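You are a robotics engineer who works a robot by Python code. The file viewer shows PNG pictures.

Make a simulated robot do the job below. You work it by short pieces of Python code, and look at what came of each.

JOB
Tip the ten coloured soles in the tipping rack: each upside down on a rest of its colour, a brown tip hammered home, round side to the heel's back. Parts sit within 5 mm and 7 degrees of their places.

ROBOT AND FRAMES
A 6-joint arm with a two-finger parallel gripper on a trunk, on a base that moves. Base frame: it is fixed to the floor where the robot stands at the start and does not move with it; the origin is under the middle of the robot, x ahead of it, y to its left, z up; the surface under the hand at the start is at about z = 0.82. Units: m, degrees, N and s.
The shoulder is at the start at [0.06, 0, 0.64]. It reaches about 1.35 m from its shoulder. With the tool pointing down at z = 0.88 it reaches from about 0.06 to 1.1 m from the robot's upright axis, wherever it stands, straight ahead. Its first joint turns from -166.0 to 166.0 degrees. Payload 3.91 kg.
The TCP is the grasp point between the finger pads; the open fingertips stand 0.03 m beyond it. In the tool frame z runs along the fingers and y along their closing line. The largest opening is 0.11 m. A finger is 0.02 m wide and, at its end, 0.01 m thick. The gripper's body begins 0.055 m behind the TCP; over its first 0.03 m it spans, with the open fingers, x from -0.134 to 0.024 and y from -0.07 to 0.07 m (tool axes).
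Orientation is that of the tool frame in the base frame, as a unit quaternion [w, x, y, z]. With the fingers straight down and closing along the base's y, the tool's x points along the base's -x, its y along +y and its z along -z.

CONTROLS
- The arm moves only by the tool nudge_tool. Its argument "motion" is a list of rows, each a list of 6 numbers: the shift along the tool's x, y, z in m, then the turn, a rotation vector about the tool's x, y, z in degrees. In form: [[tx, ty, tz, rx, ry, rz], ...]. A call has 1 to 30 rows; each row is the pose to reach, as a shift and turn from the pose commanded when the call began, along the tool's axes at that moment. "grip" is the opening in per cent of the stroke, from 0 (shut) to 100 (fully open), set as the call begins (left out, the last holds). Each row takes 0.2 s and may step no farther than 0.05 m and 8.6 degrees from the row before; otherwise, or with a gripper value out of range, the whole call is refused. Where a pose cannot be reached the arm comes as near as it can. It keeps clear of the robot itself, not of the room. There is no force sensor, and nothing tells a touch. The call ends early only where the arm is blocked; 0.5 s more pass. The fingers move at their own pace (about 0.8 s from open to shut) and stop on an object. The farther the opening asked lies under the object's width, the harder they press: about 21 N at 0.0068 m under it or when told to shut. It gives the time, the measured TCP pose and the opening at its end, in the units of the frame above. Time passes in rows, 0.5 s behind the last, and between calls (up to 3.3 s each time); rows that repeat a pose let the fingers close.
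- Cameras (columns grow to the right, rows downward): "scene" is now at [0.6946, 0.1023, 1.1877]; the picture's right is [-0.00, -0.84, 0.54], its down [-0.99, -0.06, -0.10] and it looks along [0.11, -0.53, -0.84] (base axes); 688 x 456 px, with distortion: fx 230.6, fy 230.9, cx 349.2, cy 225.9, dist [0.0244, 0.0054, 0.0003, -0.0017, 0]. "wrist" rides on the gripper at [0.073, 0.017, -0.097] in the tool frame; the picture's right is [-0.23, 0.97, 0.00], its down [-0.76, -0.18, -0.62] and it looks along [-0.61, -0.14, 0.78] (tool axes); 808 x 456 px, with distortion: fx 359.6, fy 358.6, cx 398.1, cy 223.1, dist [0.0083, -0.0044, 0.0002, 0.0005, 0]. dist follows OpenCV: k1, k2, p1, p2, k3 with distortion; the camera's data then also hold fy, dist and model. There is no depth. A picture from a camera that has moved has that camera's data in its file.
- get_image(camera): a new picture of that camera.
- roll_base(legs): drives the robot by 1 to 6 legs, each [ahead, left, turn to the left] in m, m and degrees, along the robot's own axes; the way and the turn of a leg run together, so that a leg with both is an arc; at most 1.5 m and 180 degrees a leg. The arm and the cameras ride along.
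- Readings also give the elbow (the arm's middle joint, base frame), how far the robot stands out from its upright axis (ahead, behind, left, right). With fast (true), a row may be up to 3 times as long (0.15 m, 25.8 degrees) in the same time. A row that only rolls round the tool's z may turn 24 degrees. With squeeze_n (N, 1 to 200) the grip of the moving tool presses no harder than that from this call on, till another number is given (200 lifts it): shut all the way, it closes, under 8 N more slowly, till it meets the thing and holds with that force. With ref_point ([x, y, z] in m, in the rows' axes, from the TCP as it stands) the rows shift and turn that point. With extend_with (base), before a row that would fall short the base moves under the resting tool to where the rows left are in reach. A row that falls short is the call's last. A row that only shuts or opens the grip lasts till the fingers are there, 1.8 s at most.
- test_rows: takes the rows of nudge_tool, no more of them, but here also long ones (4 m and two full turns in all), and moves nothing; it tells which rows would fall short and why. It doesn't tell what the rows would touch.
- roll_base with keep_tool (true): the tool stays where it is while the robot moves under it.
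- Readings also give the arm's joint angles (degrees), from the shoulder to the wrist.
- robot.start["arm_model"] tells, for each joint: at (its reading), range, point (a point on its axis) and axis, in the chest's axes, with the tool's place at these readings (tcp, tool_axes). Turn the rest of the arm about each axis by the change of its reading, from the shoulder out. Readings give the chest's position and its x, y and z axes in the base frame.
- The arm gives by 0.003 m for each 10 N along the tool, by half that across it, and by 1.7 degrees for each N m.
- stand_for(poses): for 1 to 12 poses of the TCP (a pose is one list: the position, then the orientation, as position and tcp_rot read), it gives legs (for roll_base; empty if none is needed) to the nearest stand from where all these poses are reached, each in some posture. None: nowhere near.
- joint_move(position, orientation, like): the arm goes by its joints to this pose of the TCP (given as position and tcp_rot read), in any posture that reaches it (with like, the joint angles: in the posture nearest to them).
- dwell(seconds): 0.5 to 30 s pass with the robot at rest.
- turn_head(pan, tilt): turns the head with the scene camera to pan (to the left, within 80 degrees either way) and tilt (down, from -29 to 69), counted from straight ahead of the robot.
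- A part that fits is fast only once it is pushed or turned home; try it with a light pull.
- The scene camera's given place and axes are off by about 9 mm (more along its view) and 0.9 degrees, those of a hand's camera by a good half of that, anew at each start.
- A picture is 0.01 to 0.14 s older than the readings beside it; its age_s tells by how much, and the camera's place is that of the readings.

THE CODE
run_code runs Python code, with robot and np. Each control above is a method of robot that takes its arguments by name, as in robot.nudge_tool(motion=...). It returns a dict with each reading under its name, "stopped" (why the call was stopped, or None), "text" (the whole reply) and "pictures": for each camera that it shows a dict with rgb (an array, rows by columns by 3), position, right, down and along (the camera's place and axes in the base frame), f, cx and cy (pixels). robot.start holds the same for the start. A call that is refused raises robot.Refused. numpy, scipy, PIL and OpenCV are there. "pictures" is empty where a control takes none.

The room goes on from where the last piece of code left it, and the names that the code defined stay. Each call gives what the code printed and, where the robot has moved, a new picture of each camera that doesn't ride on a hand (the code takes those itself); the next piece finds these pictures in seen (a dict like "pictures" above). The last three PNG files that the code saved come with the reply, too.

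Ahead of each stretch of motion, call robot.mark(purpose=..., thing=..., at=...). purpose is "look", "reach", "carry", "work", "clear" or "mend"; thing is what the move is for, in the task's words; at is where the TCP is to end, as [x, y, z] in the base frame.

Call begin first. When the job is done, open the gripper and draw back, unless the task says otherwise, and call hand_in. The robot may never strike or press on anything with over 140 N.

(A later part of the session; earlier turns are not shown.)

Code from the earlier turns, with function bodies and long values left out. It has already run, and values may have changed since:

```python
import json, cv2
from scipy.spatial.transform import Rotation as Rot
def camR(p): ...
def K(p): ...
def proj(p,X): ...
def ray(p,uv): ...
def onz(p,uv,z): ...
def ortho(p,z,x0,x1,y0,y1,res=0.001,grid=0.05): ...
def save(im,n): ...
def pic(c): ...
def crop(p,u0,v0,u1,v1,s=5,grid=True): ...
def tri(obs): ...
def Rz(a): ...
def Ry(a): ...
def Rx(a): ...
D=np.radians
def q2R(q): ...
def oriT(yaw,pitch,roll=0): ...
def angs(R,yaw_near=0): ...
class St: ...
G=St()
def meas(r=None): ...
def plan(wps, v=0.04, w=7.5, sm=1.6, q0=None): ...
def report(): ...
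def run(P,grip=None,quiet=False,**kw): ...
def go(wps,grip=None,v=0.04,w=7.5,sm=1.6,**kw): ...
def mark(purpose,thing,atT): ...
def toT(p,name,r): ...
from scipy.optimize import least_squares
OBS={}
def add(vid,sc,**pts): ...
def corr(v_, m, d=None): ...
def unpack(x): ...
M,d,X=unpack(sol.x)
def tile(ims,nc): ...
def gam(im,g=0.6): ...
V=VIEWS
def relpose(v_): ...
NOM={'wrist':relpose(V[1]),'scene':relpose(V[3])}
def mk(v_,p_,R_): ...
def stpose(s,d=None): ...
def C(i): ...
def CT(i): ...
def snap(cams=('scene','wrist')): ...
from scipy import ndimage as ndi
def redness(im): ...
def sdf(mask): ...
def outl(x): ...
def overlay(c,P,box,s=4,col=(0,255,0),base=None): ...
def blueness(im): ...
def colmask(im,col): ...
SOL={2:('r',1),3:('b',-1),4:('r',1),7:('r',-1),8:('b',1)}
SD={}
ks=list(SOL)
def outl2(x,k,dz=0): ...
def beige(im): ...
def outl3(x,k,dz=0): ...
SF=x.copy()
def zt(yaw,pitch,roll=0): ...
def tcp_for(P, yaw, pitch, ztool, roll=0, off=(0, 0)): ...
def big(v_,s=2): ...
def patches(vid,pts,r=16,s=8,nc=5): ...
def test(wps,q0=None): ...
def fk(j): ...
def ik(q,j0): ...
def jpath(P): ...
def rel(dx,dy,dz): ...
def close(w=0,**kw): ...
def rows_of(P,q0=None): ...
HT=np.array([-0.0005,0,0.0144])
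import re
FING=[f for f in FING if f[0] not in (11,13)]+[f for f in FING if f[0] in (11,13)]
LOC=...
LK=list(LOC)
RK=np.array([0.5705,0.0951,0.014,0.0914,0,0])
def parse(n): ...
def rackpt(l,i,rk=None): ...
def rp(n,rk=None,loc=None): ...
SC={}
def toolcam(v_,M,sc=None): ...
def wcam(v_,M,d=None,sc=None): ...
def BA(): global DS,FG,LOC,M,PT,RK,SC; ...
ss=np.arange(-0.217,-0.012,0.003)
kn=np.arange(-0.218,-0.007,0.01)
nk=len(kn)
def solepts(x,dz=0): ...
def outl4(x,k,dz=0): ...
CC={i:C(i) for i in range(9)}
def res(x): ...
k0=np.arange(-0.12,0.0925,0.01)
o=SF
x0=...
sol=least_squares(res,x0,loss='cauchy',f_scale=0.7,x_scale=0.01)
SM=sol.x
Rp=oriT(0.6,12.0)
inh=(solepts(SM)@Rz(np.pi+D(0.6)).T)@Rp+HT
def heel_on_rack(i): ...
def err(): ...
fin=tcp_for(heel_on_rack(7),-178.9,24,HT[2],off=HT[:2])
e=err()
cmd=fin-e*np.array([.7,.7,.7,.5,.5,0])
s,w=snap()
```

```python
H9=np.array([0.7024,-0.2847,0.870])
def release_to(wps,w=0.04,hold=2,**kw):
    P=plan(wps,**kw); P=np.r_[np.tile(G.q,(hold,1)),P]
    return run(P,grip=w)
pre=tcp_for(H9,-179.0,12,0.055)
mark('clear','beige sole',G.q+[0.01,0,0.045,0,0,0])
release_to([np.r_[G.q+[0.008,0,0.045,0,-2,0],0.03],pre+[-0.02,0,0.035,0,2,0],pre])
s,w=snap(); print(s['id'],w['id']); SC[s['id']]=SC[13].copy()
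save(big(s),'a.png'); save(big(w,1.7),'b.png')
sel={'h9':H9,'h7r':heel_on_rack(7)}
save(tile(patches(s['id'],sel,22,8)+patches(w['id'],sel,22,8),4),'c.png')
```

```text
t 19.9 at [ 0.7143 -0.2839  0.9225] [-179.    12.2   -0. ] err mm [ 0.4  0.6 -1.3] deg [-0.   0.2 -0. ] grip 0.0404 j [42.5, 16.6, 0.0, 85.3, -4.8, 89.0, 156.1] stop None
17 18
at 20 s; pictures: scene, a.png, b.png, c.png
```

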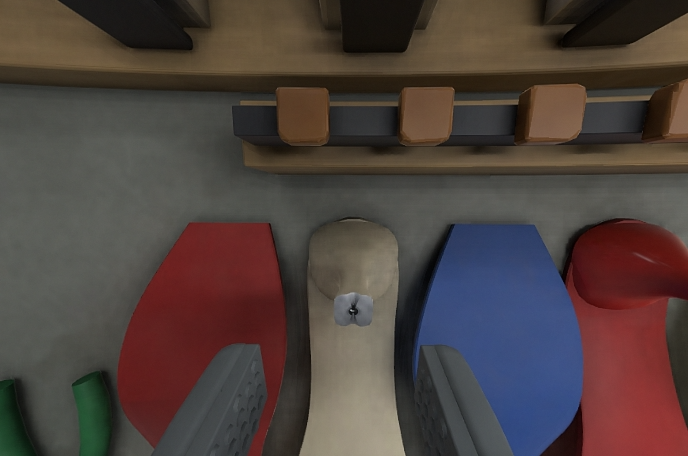

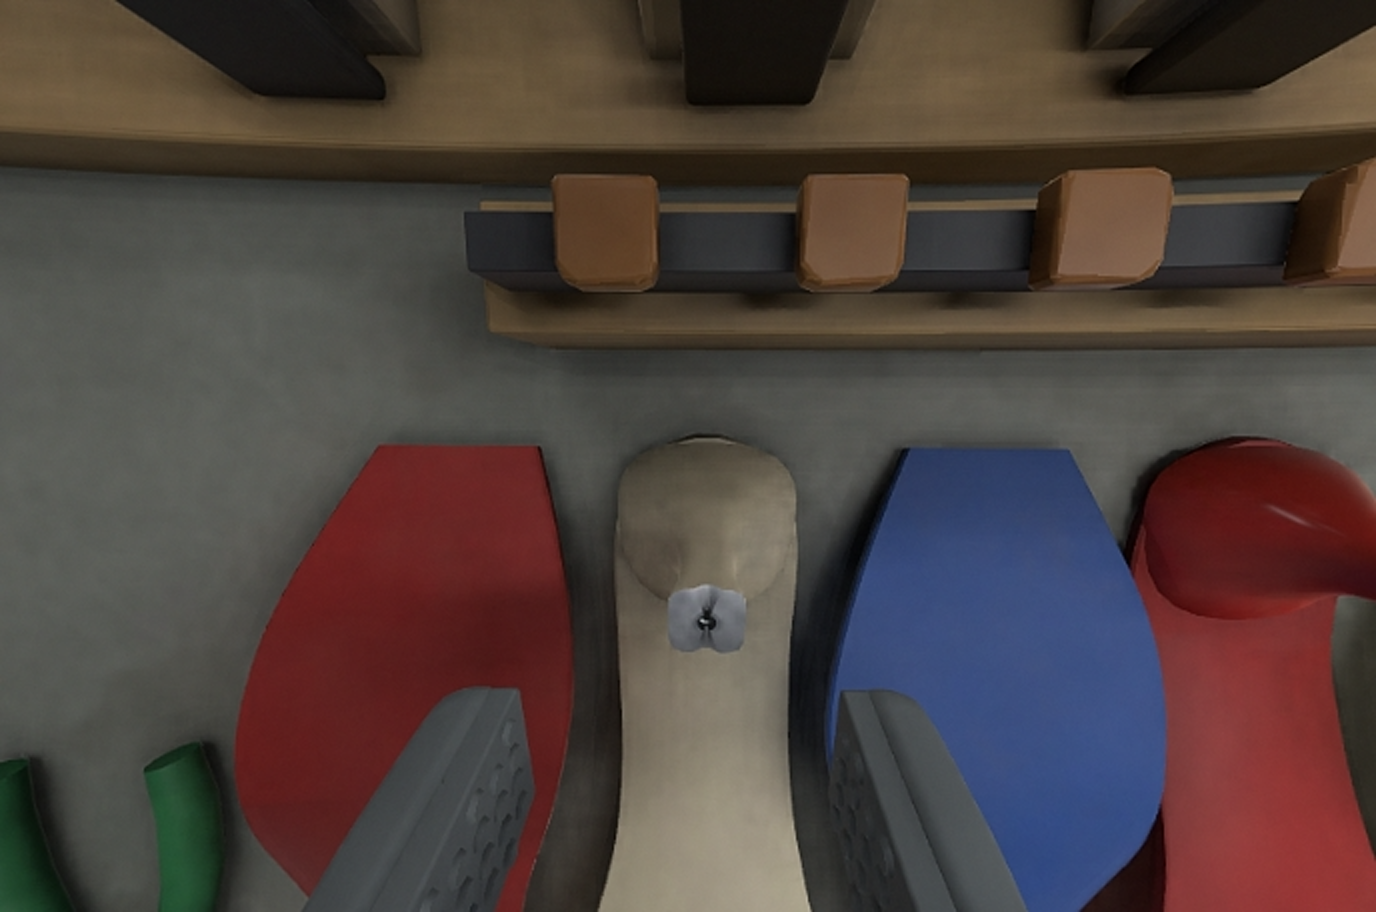

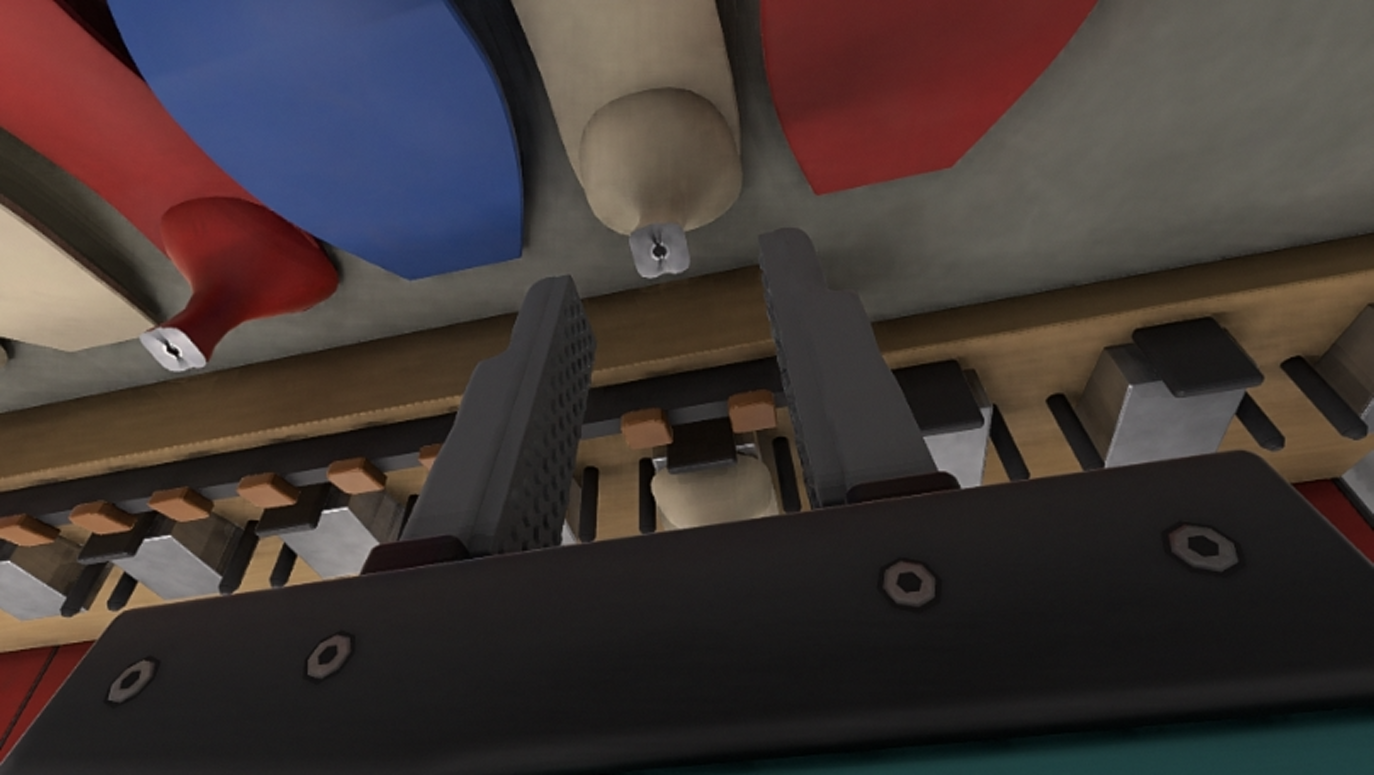

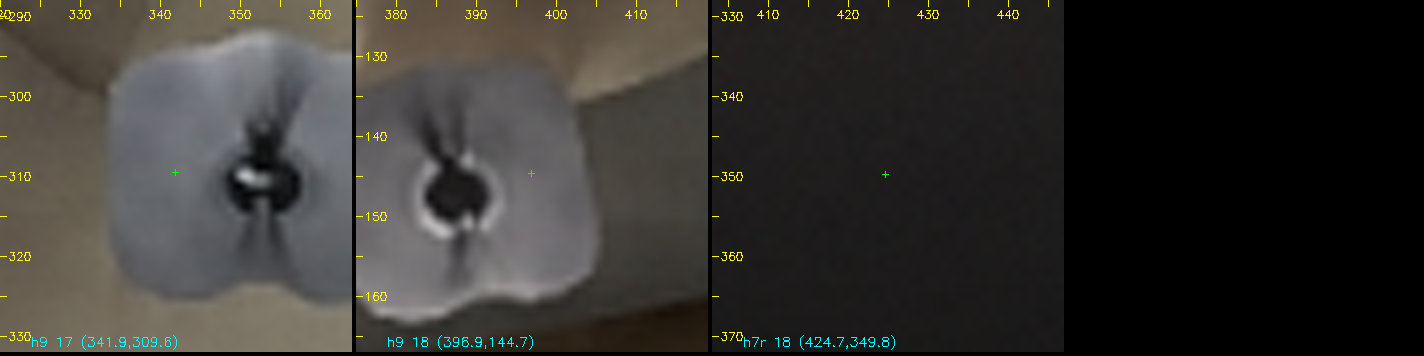

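```python
def find_hole(v_,uv0,r=26):
    im=v_['rgb']; u0,v0=int(uv0[0])-r,int(uv0[1])-r; u0=max(u0,0); v0=max(v0,0)
    sub=cv2.resize(im[v0:v0+2*r,u0:u0+2*r],None,fx=4,fy=4,interpolation=cv2.INTER_CUBIC).astype(np.float32); g=sub.mean(2)
    sc=cv2.GaussianBlur(g,(0,0),34)-cv2.GaussianBlur(g,(0,0),11)
    grey=((sub[...,2]-sub[...,0]>-6)&(sub[...,2]-sub[...,0]<25)&(g>60)).astype(np.float32)
    sc*=cv2.GaussianBlur(grey,(0,0),40)
    y,x=np.unravel_index(np.argmax(sc),sc.shape)
    return np.array([u0+(x+.5)/4-.5,v0+(y+.5)/4-.5])
print(find_hole(V[17],(342,310)),find_hole(V[18],(397,145)),find_hole(V[7],(342,295)),find_hole(V[8],(396,140)))
Ht,rs=tri([(CT(17),(353,310.8)),(CT(18),(387.7,147.2))]); print(Ht,rs, meas()[0]+meas()[1]@Ht)
def grasp_heel(Ht,thing):
    g=rel(Ht[0],Ht[1],Ht[2]-0.0144); mark('reach',thing,g)
    go([g],v=0.025,sm=1.2); close()
    s,w=snap(); SC[s['id']]=SC[13].copy() if abs(G.q[3])>90 else SC[7].copy()
    return s,w
s,w=grasp_heel(Ht,'beige sole')
sel={'h':meas()[0]+meas()[1]@HT}
save(tile([s['rgb'],w['rgb']],2),'a.png'); save(gam(tile([crop(s,290,400,380,456,8),crop(w,360,170,430,226,8)],2)),'b.png'); print(s['id'],w['id'])
```

```text
[353.875 310.125] [387.375 146.375] [338.875 295.125] [397.625 138.375]
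[-0.0004 -0.0035  0.0532] [array([-0., -0.]), array([-0.,  0.])] [ 0.7025 -0.2805  0.8706]
t 21.0 at [ 0.7045 -0.2805  0.8852] [-179.    12.1   -0.1] err mm [-0.8  0.6 -0.7] deg [-0.   0.1 -0.1] grip 0.0404 j [42.6, 16.2, 0.0, 89.8, -4.8, 84.8, 156.4] stop None
t 21.5 at [ 0.7045 -0.28    0.8856] [-179.    12.2   -0.2] err mm [-0.7  1.1 -0.3] deg [-0.   0.2 -0.2] grip 0.0131 j [42.5, 16.2, 0.0, 89.7, -4.8, 85.0, 156.4] stop None
19 20
at 22 s; pictures: scene, a.png, b.png
```

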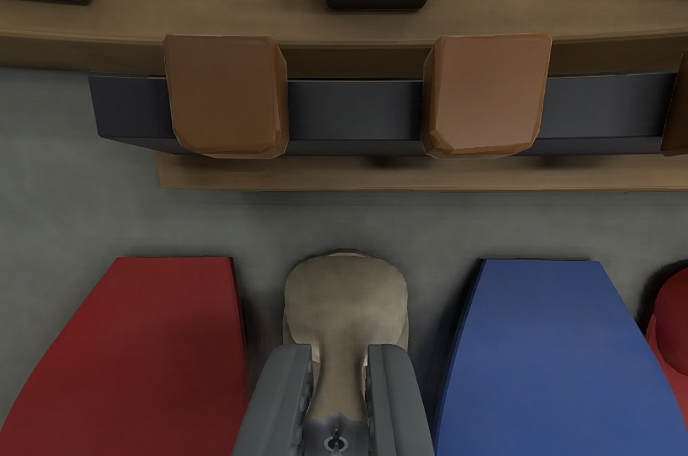

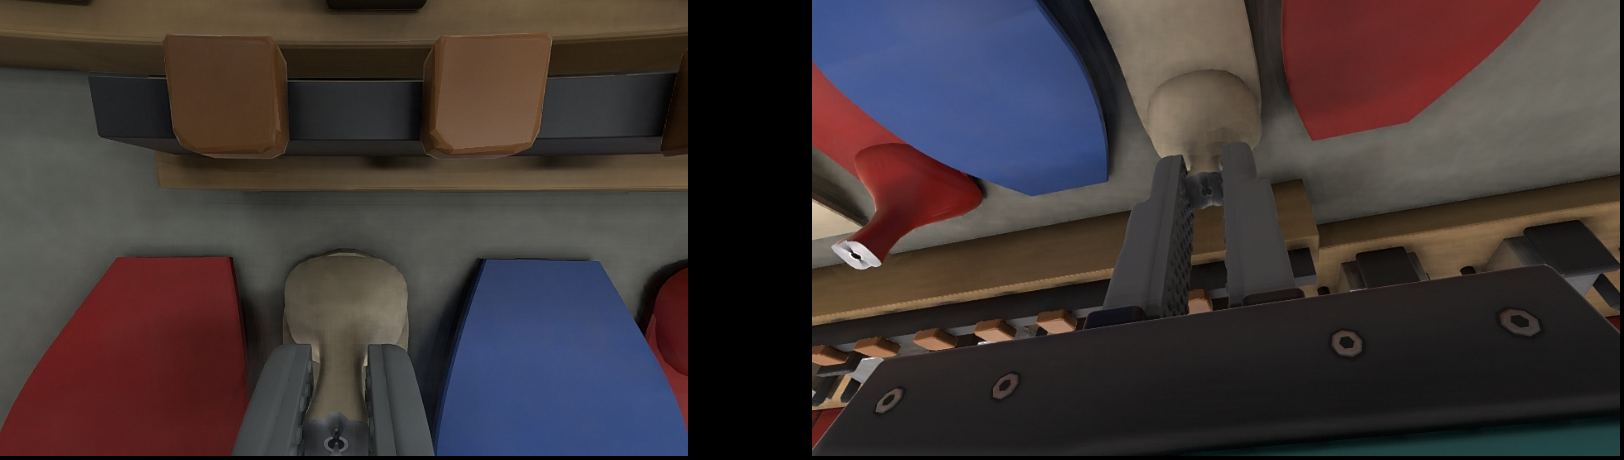

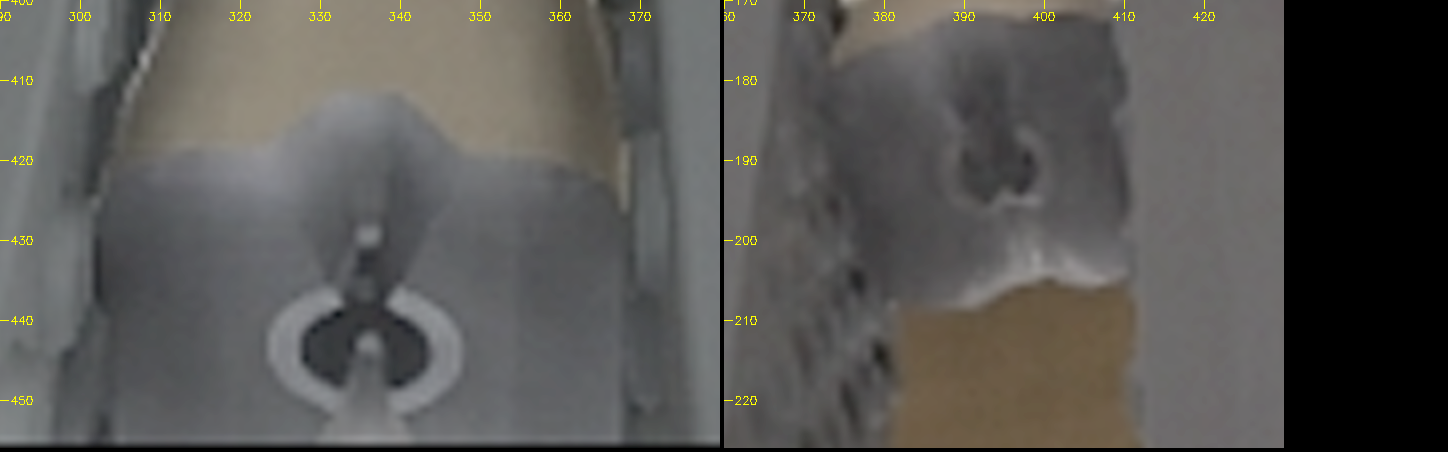

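```python
Hh,rs=tri([(CT(19),(335.7,443.5)),(CT(20),(394,191))]); print(Hh,rs)
fin=tcp_for(heel_on_rack(3),1.1,0,Hh[2],off=Hh[:2]); pre=fin+[-0.002,0,0.03,0,0,0]
q=G.q
P=plan([np.r_[q+[0,0,0.05,0,-2,0],0.03],[0.69,-0.26,0.99,-165,4,0],[0.60,0.0,1.0,-55,0,0],[pre[0],pre[1],0.99,-3,0,0],pre],w=8.3,sm=1.8)
print(len(P)); print(robot.test_rows(motion=rows_of(P))['text'])
mark('carry','beige sole',fin)
run(P)
s,w=snap(); print(s['id'],w['id']); SC[s['id']]=SC[7].copy()
def rackpts(rng=range(1,11)): return np.array([rp(n%i) for i in rng for n in ('a%dNL','a%dNR','a%dFL','a%dFR','P%dL','P%dR','s%d','d%dF','d%dB','e%d')])
def show_pre(s,w,yawp,pitchp,Hh,rev):
    Rp=oriT(yawp,pitchp); inh=(solepts(SM)@Rz(np.pi+D(yawp)+(np.pi if rev else 0)).T)@Rp+Hh
    for v_,n,sc_ in ((s,'a.png',2),(w,'b.png',1.7)):
        H_,W_=v_['rgb'].shape[:2]; box=(0,0,W_,H_)
        o=overlay(C(v_),rackpts(),box,sc_,(255,0,255)); save(overlay(CT(v_),inh,box,sc_,base=o),n)
show_pre(s,w,-179,12,Hh,True)
```

```text
[0.0011 0.     0.0143] [array([-0.1, -0. ]), array([-0.1,  0. ])]
26
every row is in reach
t 27.3 at [0.568  0.0957 0.9577] [0.9 0.2 0.1] err mm [-0.9  0.9 -0.4] deg [-0.2  0.2  0.1] grip 0.013 j [10.5, -7.6, 0.0, 109.6, 0.1, 77.6, 7.5] stop None
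21 22
at 27 s; pictures: scene, a.png, b.png
```

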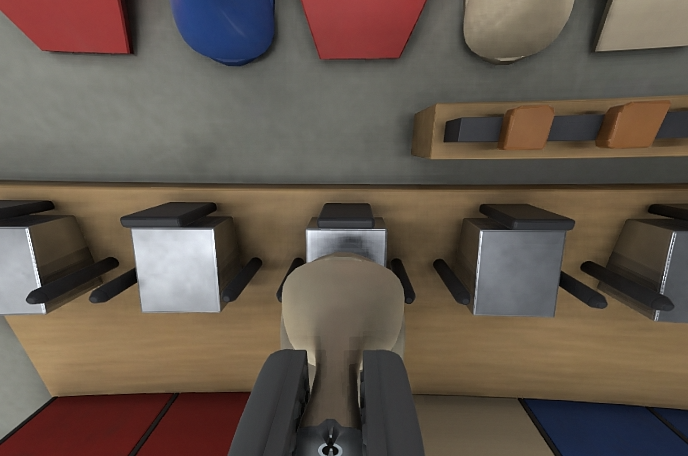

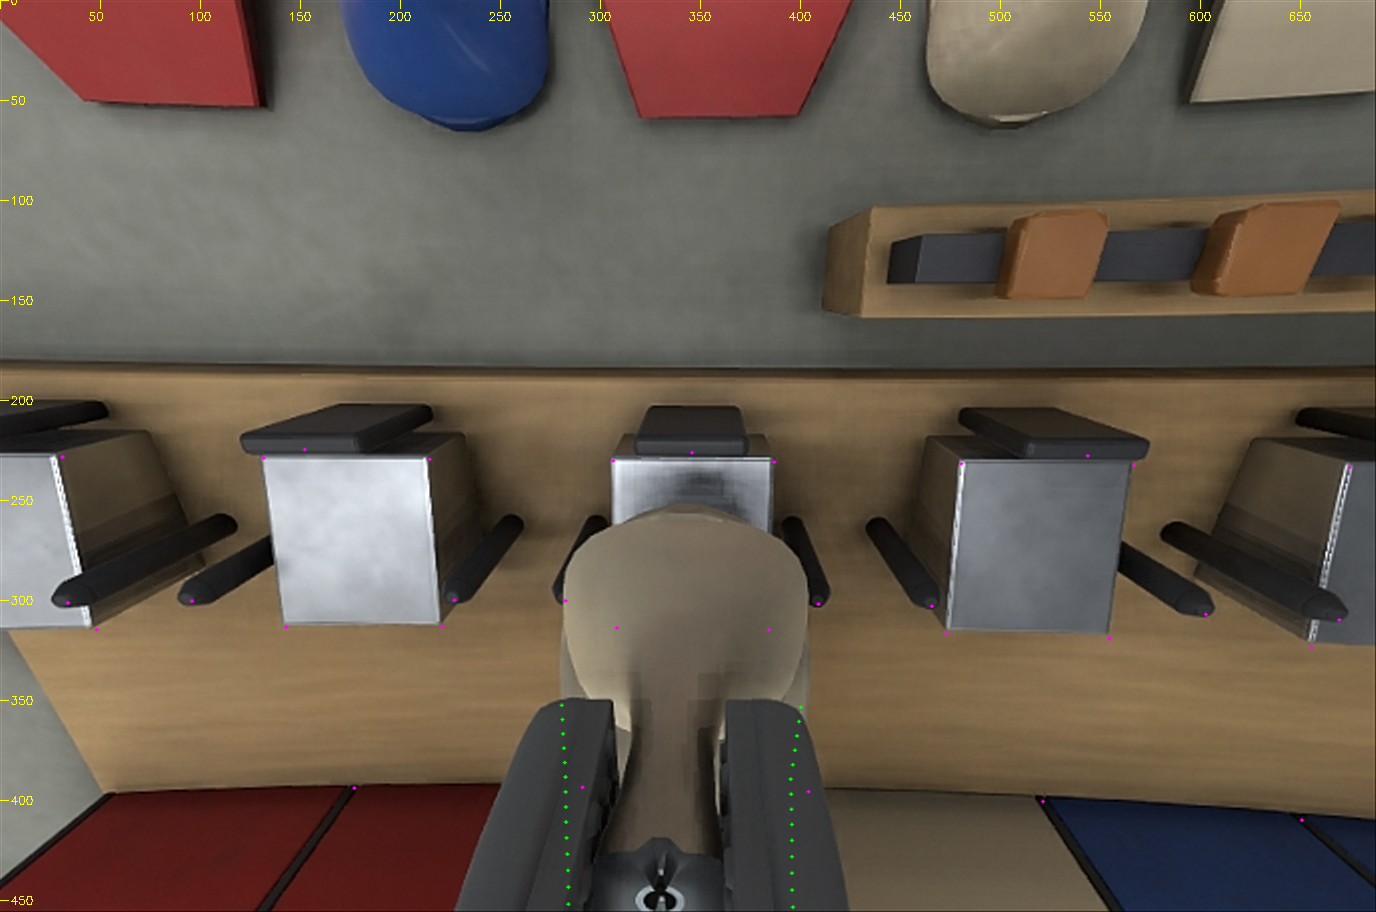

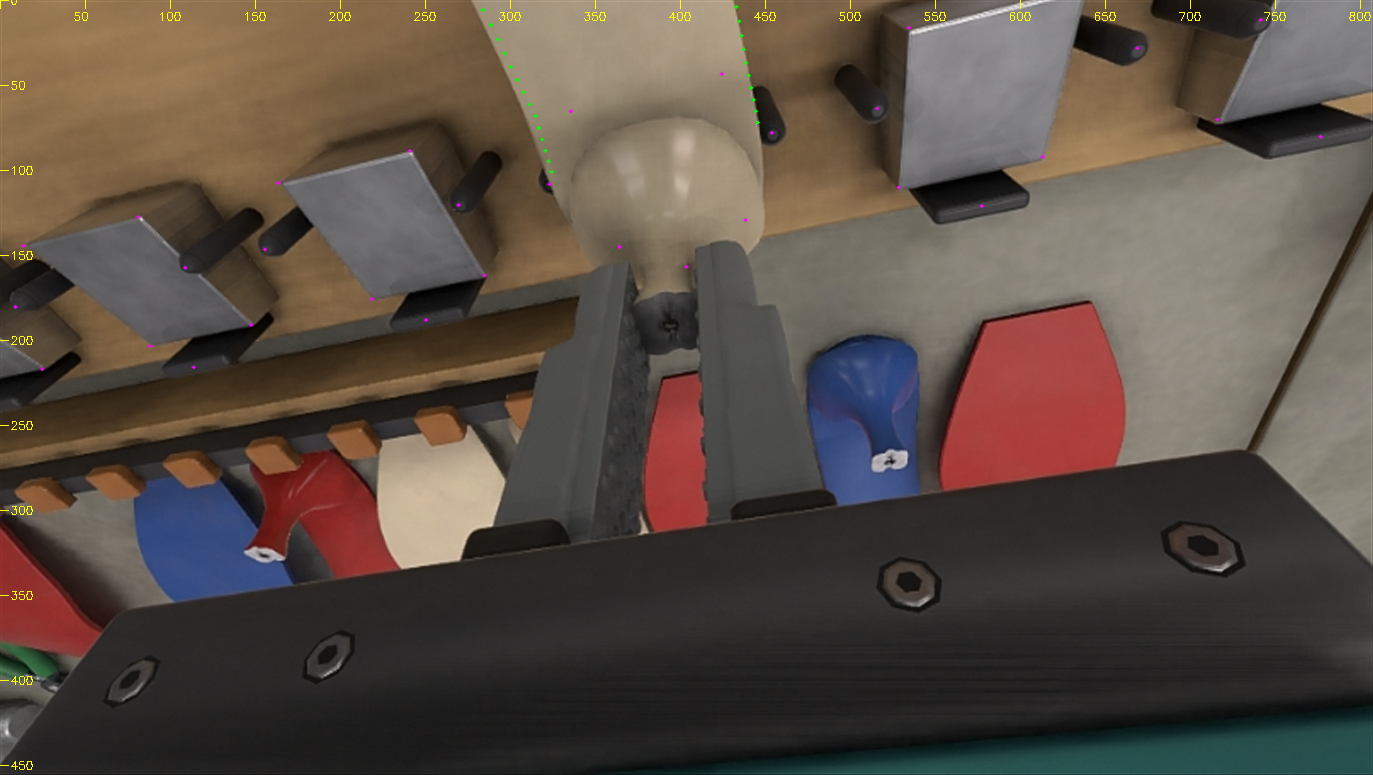

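```python
def set_down(cmd,thing):
    mark('carry',thing,cmd)
    go([np.r_[cmd+[-0.0012,0,0.014,0,0,0],0.025],np.r_[cmd,0.01]],sm=1.2)
    s,w=snap(); SC[s['id']]=SC[13].copy() if abs(G.q[3])>90 else SC[7].copy(); return s,w
s0,w0=set_down(fin+[0.0012,0,0,0.1,-0.1,0],'beige sole')
save(tile([s0['rgb'],w0['rgb']],2),'c.png')
def pre_heel(H,yaw,pitch,thing,vias):
    pre=tcp_for(H,yaw,pitch,0.055)
    mark('reach',thing,pre)
    release_to(vias+[pre])
    s,w=snap(); SC[s['id']]=SC[13].copy() if abs(G.q[3])>90 else SC[7].copy()
    us=find_hole(s,proj(C(s),H)); uw=find_hole(w,proj(C(w),H))
    Ht,rs=tri([(CT(s),us),(CT(w),uw)]); print(s['id'],w['id'],'heel in tool',Ht,rs,'world',meas()[0]+meas()[1]@Ht)
    save(tile([s['rgb'],w['rgb']],2),'a.png'); save(tile(patches(s['id'],{'h':us},22,8)+patches(w['id'],{'h':uw},22,8),2),'b.png')
    return Ht
Ht=pre_heel(PT['h3'],0.9,0,'blue sole',[np.r_[G.q+[0,0,0.043,0,0,0],0.03],[0.66,0.145,0.965,0.9,0,0]])
```

```text
t 28.4 at [0.5723 0.0955 0.9296] [ 1.5 -0.3  0.2] err mm [0.2 0.7 1.5] deg [ 0.3 -0.2  0.2] grip 0.013 j [10.6, -6.7, 0.0, 111.7, 0.2, 75.1, 6.9] stop None
t 30.9 at [0.6966 0.1632 0.9255] [ 0.9 -0.   0. ] err mm [-1.6  4.   0.1] deg [ 0. -0.  0.] grip 0.0402 j [6.4, 6.1, 0.0, 98.2, 0.0, 75.5, 11.6] stop None
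25 26 heel in tool [-0.0016 -0.0018  0.0549] [array([0.1, 0. ]), array([ 0.1, -0. ])] world [0.6982 0.1614 0.8706]
at 31 s; pictures: scene, c.png, a.png, b.png
```

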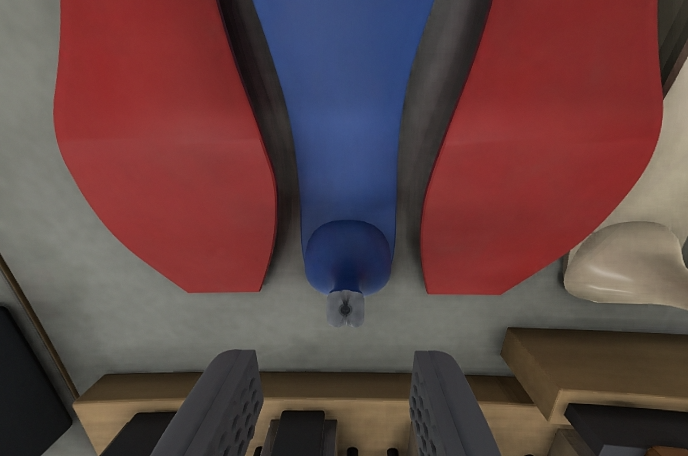

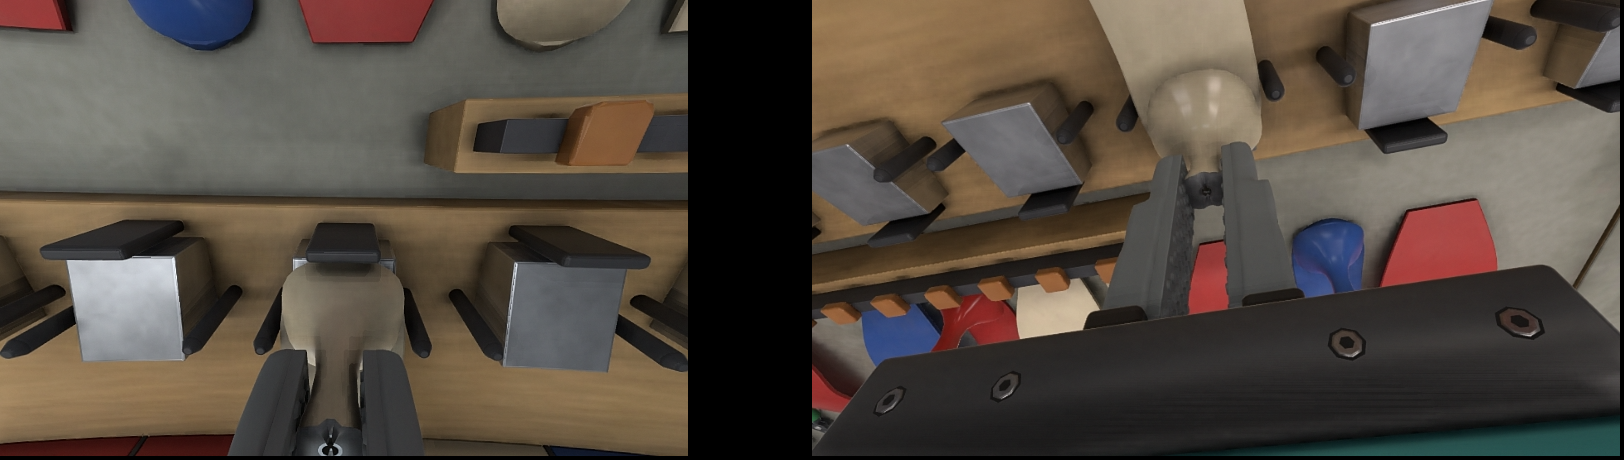

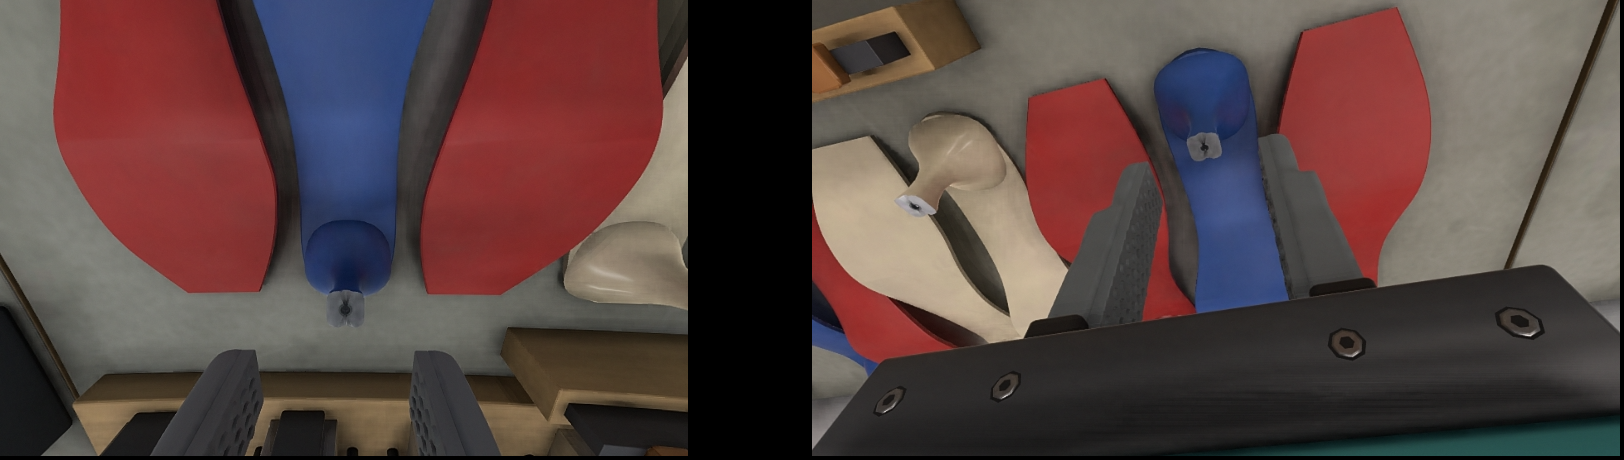

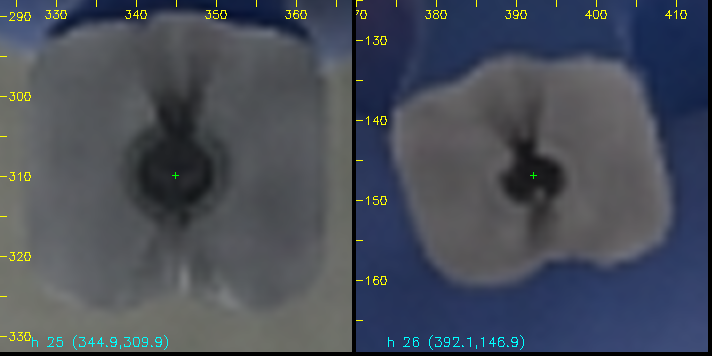

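```python
def inhand(s,w):
    us=find_hole(s,proj(CT(s),HT),r=16) if False else None
    uw=find_hole(w,proj(CT(w),HT),r=14)
    d=ray(CT(w),uw)[0]; p0=CT(w)['position']; t=(HT[2]-p0[2])/d[2]; return p0+t*d,uw
def carry_heel(rest,yaw1,pitch1,Hh,thing):
    fin=tcp_for(heel_on_rack(rest),yaw1,pitch1,Hh[2],off=Hh[:2]); pre=fin+[-0.002,0,0.03,0,0,0]; q=G.q; dq=pre-q; sg=np.sign(dq[3])
    P=plan([np.r_[q+[0,0,0.05,0,dq[4]*0.25,0],0.03],[q[0]-0.012,q[1]+0.06*dq[1],0.99,q[3]+14*sg,q[4]+0.7*dq[4],0],[0.61,q[1]+0.72*dq[1],1.0,q[3]+125*sg,pitch1,0],[pre[0],pre[1],0.99,yaw1-4*sg,pitch1,0],pre],w=8.3,sm=1.8)
    t=robot.test_rows(motion=rows_of(P))['text']; assert t.startswith('every'),t
    mark('carry',thing,fin); run(P)
    s,w=snap(); SC[s['id']]=SC[13].copy() if abs(G.q[3])>90 else SC[7].copy(); print(s['id'],w['id'])
    return fin,s,w
s,w=grasp_heel(Ht,'blue sole'); Hh,uw=inhand(s,w); print(Hh,uw)
save(tile(patches(w['id'],{'h':uw},22,8)+[crop(s,300,412,372,456,8)],2),'c.png')
assert 0.011<G.last['grip_width']<0.016 and np.linalg.norm(Hh-HT)<0.004
fin,s,w=carry_heel(6,-178.9,12,Hh,'blue sole')
show_pre(s,w,0.9,0,Hh,False)
```

```text
t 31.9 at [0.6994 0.1589 0.885 ] [ 0.9 -0.   0. ] err mm [-0.4  1.4  0.2] deg [ 0. -0.  0.] grip 0.0402 j [6.9, 7.1, 0.0, 101.3, 0.0, 71.4, 11.2] stop None
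t 32.5 at [0.6991 0.159  0.8848] [ 0.9 -0.   0. ] err mm [-0.7  1.5 -0. ] deg [ 0. -0.  0.] grip 0.0133 j [6.8, 7.1, 0.0, 101.3, 0.0, 71.4, 11.2] stop None
[-0.0014  0.0044  0.0144] [407.375 194.125]
Traceback (most recent call last):
  File "code31", line 15, in <module>
    assert 0.011<G.last['grip_width']<0.016 and np.linalg.norm(Hh-HT)<0.004
           ^^^^^^^^^^^^^^^^^^^^^^^^^^^^^^^^^^^^^^^^^^^^^^^^^^^^^^^^^^^^^^^^
AssertionError
at 33 s; pictures: scene, c.png
```

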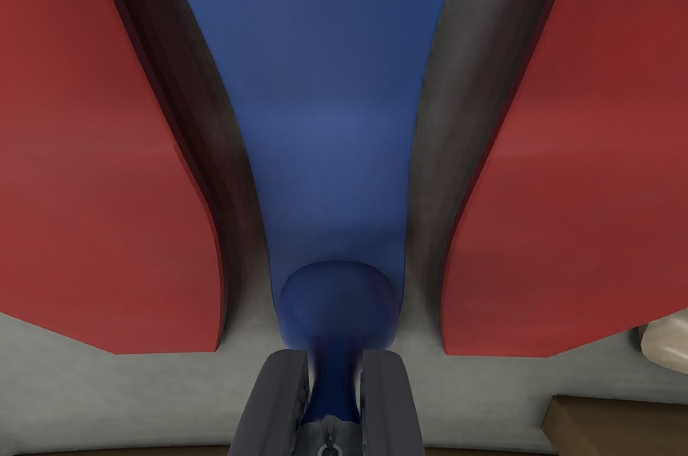

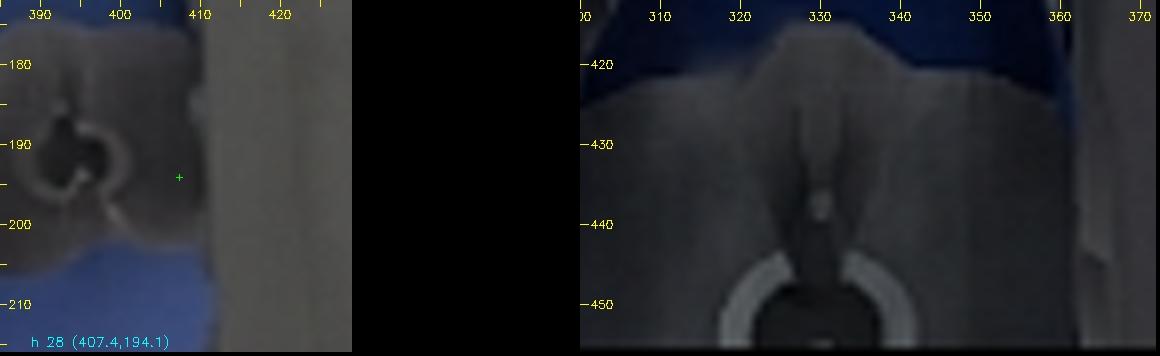

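```python
def inhand(s,w):
    g=cv2.resize(w['rgb'][170:215,375:415],None,fx=4,fy=4,interpolation=cv2.INTER_CUBIC).astype(np.float32).mean(2)
    sc=cv2.GaussianBlur(g,(0,0),24)-cv2.GaussianBlur(g,(0,0),11); m=np.full_like(sc,-1e9); m[52:136,70:88]=0
    y,x=np.unravel_index(np.argmax(sc+m),sc.shape); uw=np.array([375+(x+.5)/4-.5,170+(y+.5)/4-.5])
    d=ray(CT(w),uw)[0]; p0=CT(w)['position']; t=(HT[2]-p0[2])/d[2]; return p0+t*d,uw
for a,b in ((11,12),(19,20),(27,28)): print(inhand(V[a],V[b]))
Hh,rs=tri([(CT(27),(329.7,453.5)),(CT(28),(394.5,192.3))]); print(Hh,rs)
fin,s,w=carry_heel(6,-178.9,12,Hh,'blue sole')
show_pre(s,w,0.9,0,Hh,False)
```

```text
(array([-0.0017, -0.0002,  0.0144]), array([395.125, 197.375]))
(array([0.0012, 0.0002, 0.0144]), array([394.375, 190.375]))
(array([0.001 , 0.    , 0.0144]), array([393.875, 191.125]))
[0.0008 0.0001 0.0138] [array([-0.4, -0.1]), array([-0.2,  0. ])]
t 38.4 at [ 0.5715 -0.1814  0.9578] [-178.8   12.1   -0.3] err mm [-1.4 -0.2  0.1] deg [ 0.1  0.1 -0.3] grip 0.0132 j [38.9, -0.1, 0.0, 102.6, -4.1, 88.8, 159.4] stop None
29 30
at 38 s; pictures: scene, a.png, b.png
```

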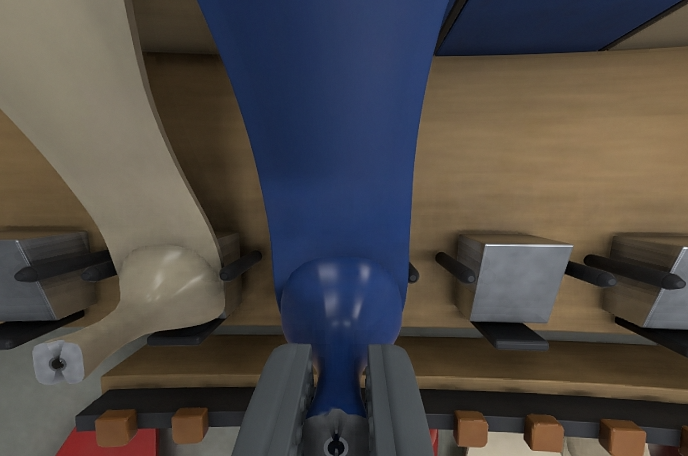

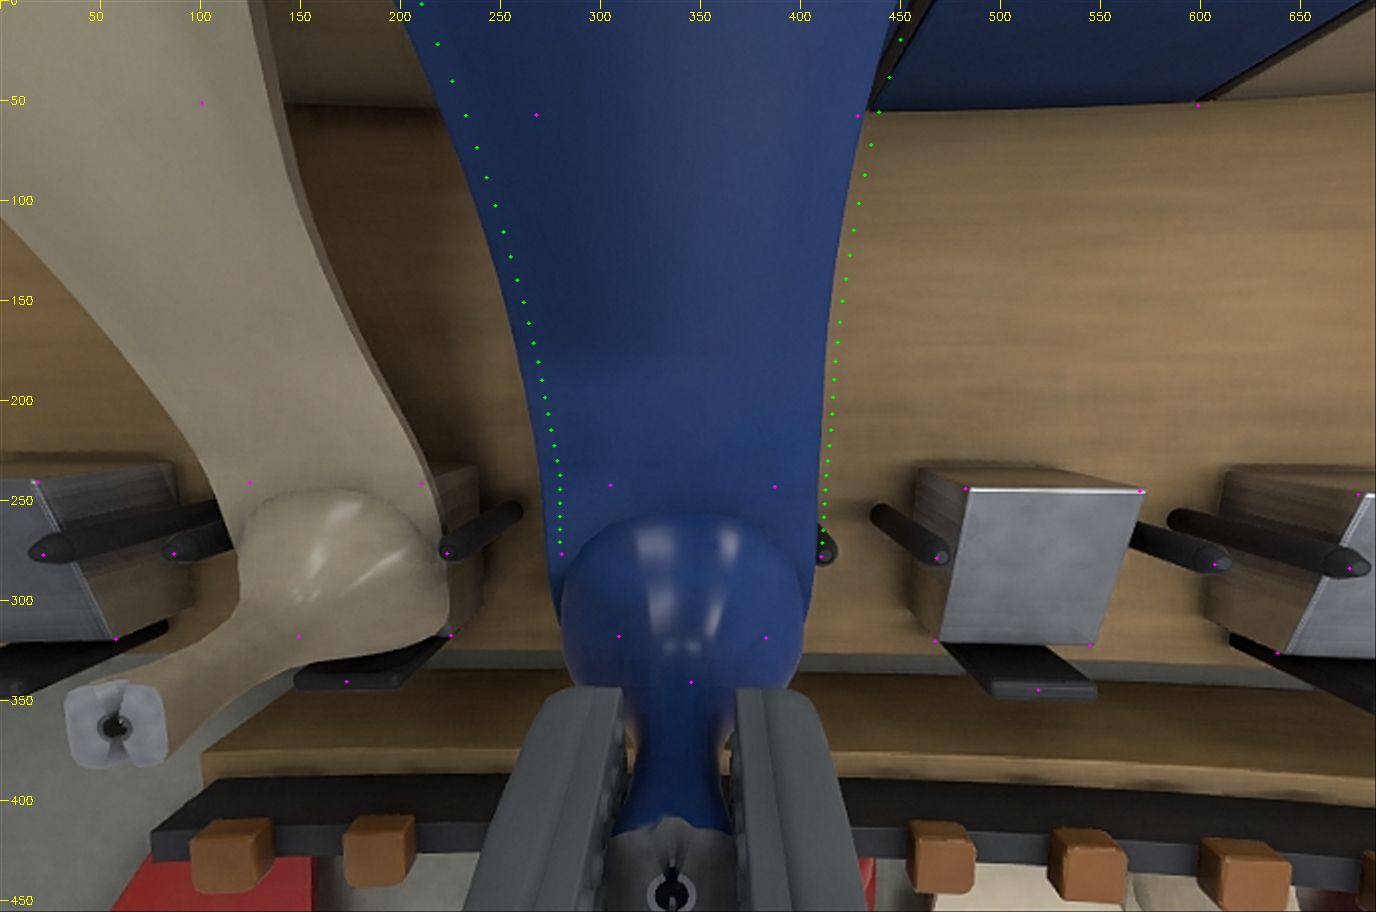

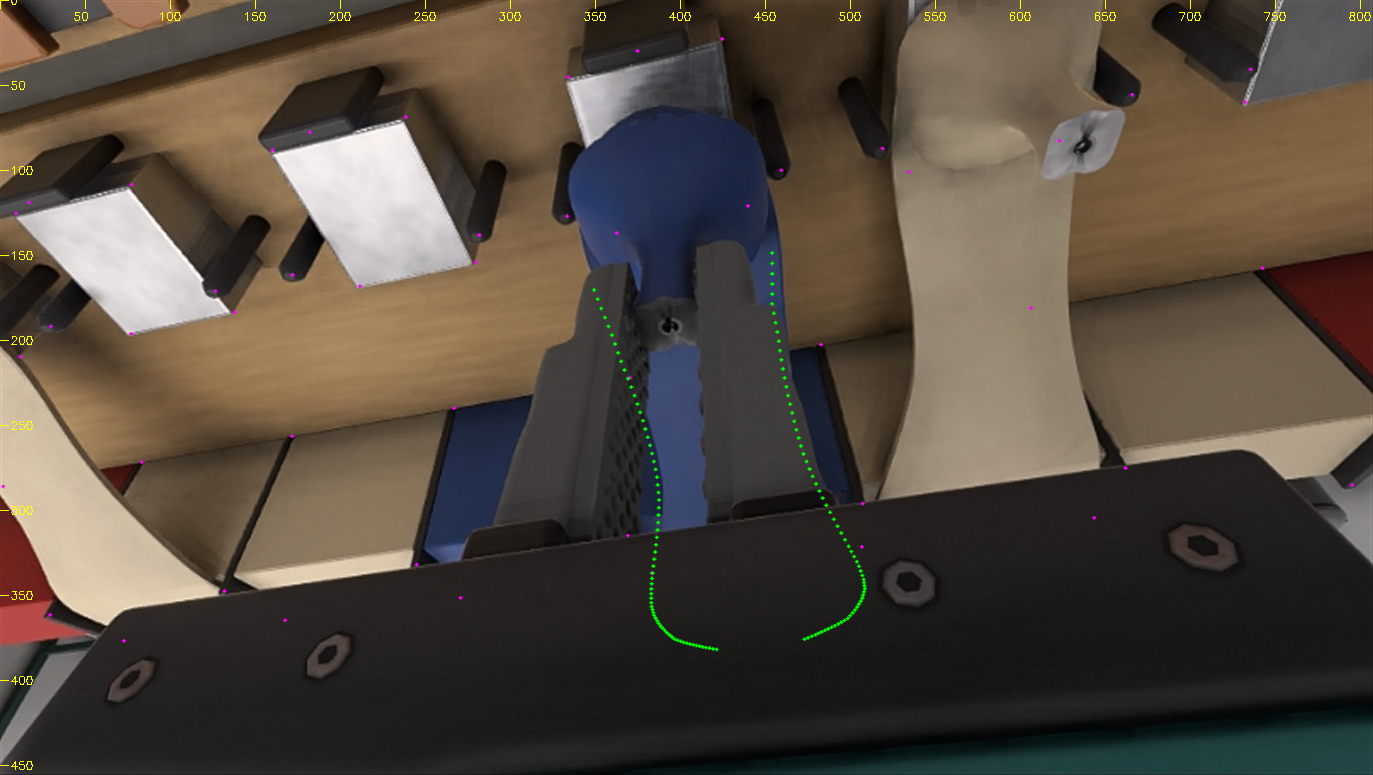

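```python
print('placed heel 7',tri([(C(29),(57.5,363.5)),(C(30),(637,85.5))]),heel_on_rack(7))
def edge_fit(views,pts_fn,x0,prior,rng=10,iters=3,verbose=True):
    # views: [(cam, valid(uv)->mask)], pts_fn(x)->list of polylines
    x=np.array(x0,float)
    for it in range(iters):
        ms=[]; R_=rng if it==0 else max(3,rng//(2*it))
        for c,valid in views:
            im=cv2.GaussianBlur(c['rgb'].astype(np.float32),(0,0),0.8)
            for li,L in enumerate(pts_fn(x)):
                uv=proj(c,L); t=np.gradient(uv,axis=0); n=np.c_[-t[:,1],t[:,0]]; n/=np.linalg.norm(n,axis=1,keepdims=True)+1e-9
                ok=(uv[:,0]>R_+2)&(uv[:,1]>2)&(uv[:,0]<im.shape[1]-R_-2)&(uv[:,1]<im.shape[0]-3)&valid(uv)
                o=np.arange(-R_,R_+.01,0.25)
                for j in np.where(ok)[0]:
                    pp=uv[j]+o[:,None]*n[j]; pr=np.stack([ndi.map_coordinates(im[...,k],[pp[:,1],pp[:,0]],order=1,mode='nearest') for k in range(3)],1)
                    g=np.linalg.norm(pr[4:]-pr[:-4],axis=1); k=np.argmax(g*np.exp(-(o[2:-2]/(1.5*R_))**2))
                    if g[k]>3: ms.append((c,li,j,pp[k+2],n[j]))
        def res(x):
            Ls=pts_fn(x); cache={}; out=[]
            for c,li,j,pt,n in ms:
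                if (id(c),li) not in cache: cache[id(c),li]=proj(c,Ls[li])
                out.append((cache[id(c),li][j]-pt)@n)
            return np.r_[out,(x-x0)/prior]
        sol=least_squares(res,x,loss='cauchy',f_scale=1.5,x_scale=prior); x=sol.x
    if verbose: print('edges',len(ms),'median',np.median(np.abs(sol.fun[:len(ms)])).round(2))
    return x
SMw=SM.copy(); SMw[nk:2*nk]+=0.0003
def sole_lines(p_,R_):
    P=solepts(SMw)@R_.T+p_; n=len(ss); return [P[:n],P[n:]]
def fit_inhand(s,w,yawp,pitchp,Hh,rev):
    Rb=oriT(yawp,pitchp).T@Rz(np.pi+D(yawp)+(np.pi if rev else 0))
    f=lambda x: sole_lines(Hh,Rb@Rot.from_rotvec(x,degrees=True).as_matrix())
    vs=[(CT(s),lambda uv:uv[:,1]<(335 if rev else 285)),(CT(w),lambda uv:uv[:,1]<(135 if rev else 0))]
    x=edge_fit(vs,f,np.zeros(3),np.array([1.5,1.5,1.5])); R_=Rb@Rot.from_rotvec(x,degrees=True).as_matrix()
    print('roll,pitch,yaw in hand',x,'lateral offset at seat, ball (mm)',[(Rot.from_rotvec(x,degrees=True).as_matrix()@np.array(a))[1]*1e3 for a in ([-0.005,0,-0.048],[-0.15,0,-0.027])])
    return x,R_
x,Rs=fit_inhand(V[29],V[30],0.9,0,Hh,False)
fit_inhand(V[13],V[14],0.6,12,HT,False); fit_inhand(V[21],V[22],-179,12,np.array([0.0011,0,0.0143]),True)
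save(overlay(CT(29),np.concatenate(sole_lines(Hh,Rs)),(180,0,500,330),3),'a.png')
```

```text
placed heel 7 (array([ 0.5732, -0.2728,  0.9158]), [array([ 0.6, -0.1]), array([0.2, 0.2])]) [ 0.5738 -0.2734  0.9141]
edges 50 median 0.55
roll,pitch,yaw in hand [-2.1636  0.7905  0.3865] lateral offset at seat, ball (mm) [np.float64(-1.8466935610492865), np.float64(-1.9930394545540153)]
edges 58 median 0.48
roll,pitch,yaw in hand [-0.9182  2.0357  0.1354] lateral offset at seat, ball (mm) [np.float64(-0.7814635697797719), np.float64(-0.7453980683972317)]
edges 22 median 0.43
roll,pitch,yaw in hand [-0.7904  4.0744 -0.3078] lateral offset at seat, ball (mm) [np.float64(-0.6231297945445119), np.float64(0.5116463890432847)]
at 38 s; pictures: a.png
```

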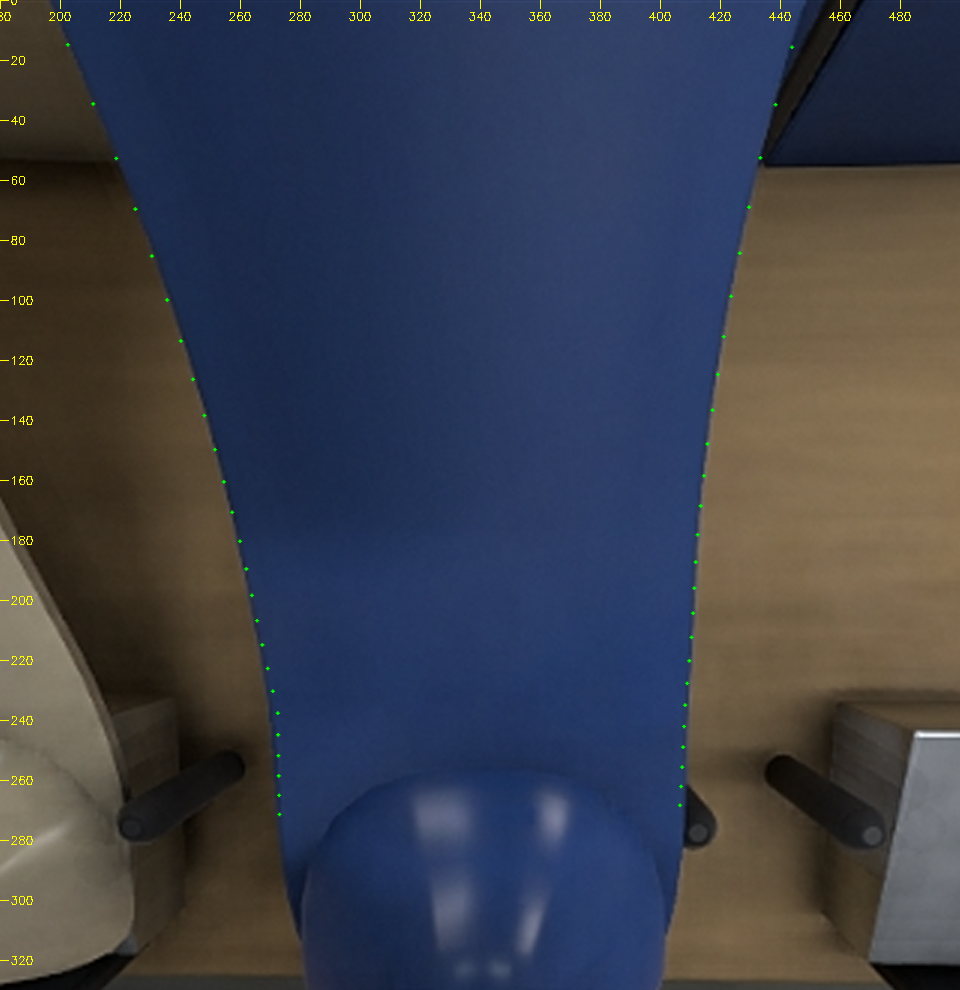

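```python
s0,w0=set_down(fin+[0.001,0.0018,0.0003,0,0,0],'blue sole')
save(tile([s0['rgb'],w0['rgb']],2),'c.png')
Ht=pre_heel(PT['h7'],-179,12,'red sole',[np.r_[G.q+[0.008,0,0.045,0,0,0],0.03],[0.685,-0.142,0.965,-179,12,0]])
```

```text
t 39.6 at [ 0.573  -0.18    0.9305] [-178.7   12.4   -0.4] err mm [-2.9 -0.7  2.5] deg [ 0.2  0.4 -0.4] grip 0.0132 j [38.6, 0.6, 0.0, 104.7, -4.1, 86.2, 159.8] stop None
t 42.3 at [ 0.7113 -0.1358  0.9234] [-178.8   12.    -0.3] err mm [-1.1  0.8 -0.2] deg [ 0.2  0.  -0.3] grip 0.0404 j [31.6, 11.8, 0.0, 91.7, -2.5, 88.0, 166.4] stop None
33 34 heel in tool [ 0.0008 -0.0013  0.054 ] [array([-0.1, -0. ]), array([-0.1,  0. ])] world [ 0.7008 -0.1345  0.8705]
at 42 s; pictures: scene, c.png, a.png, b.png
```

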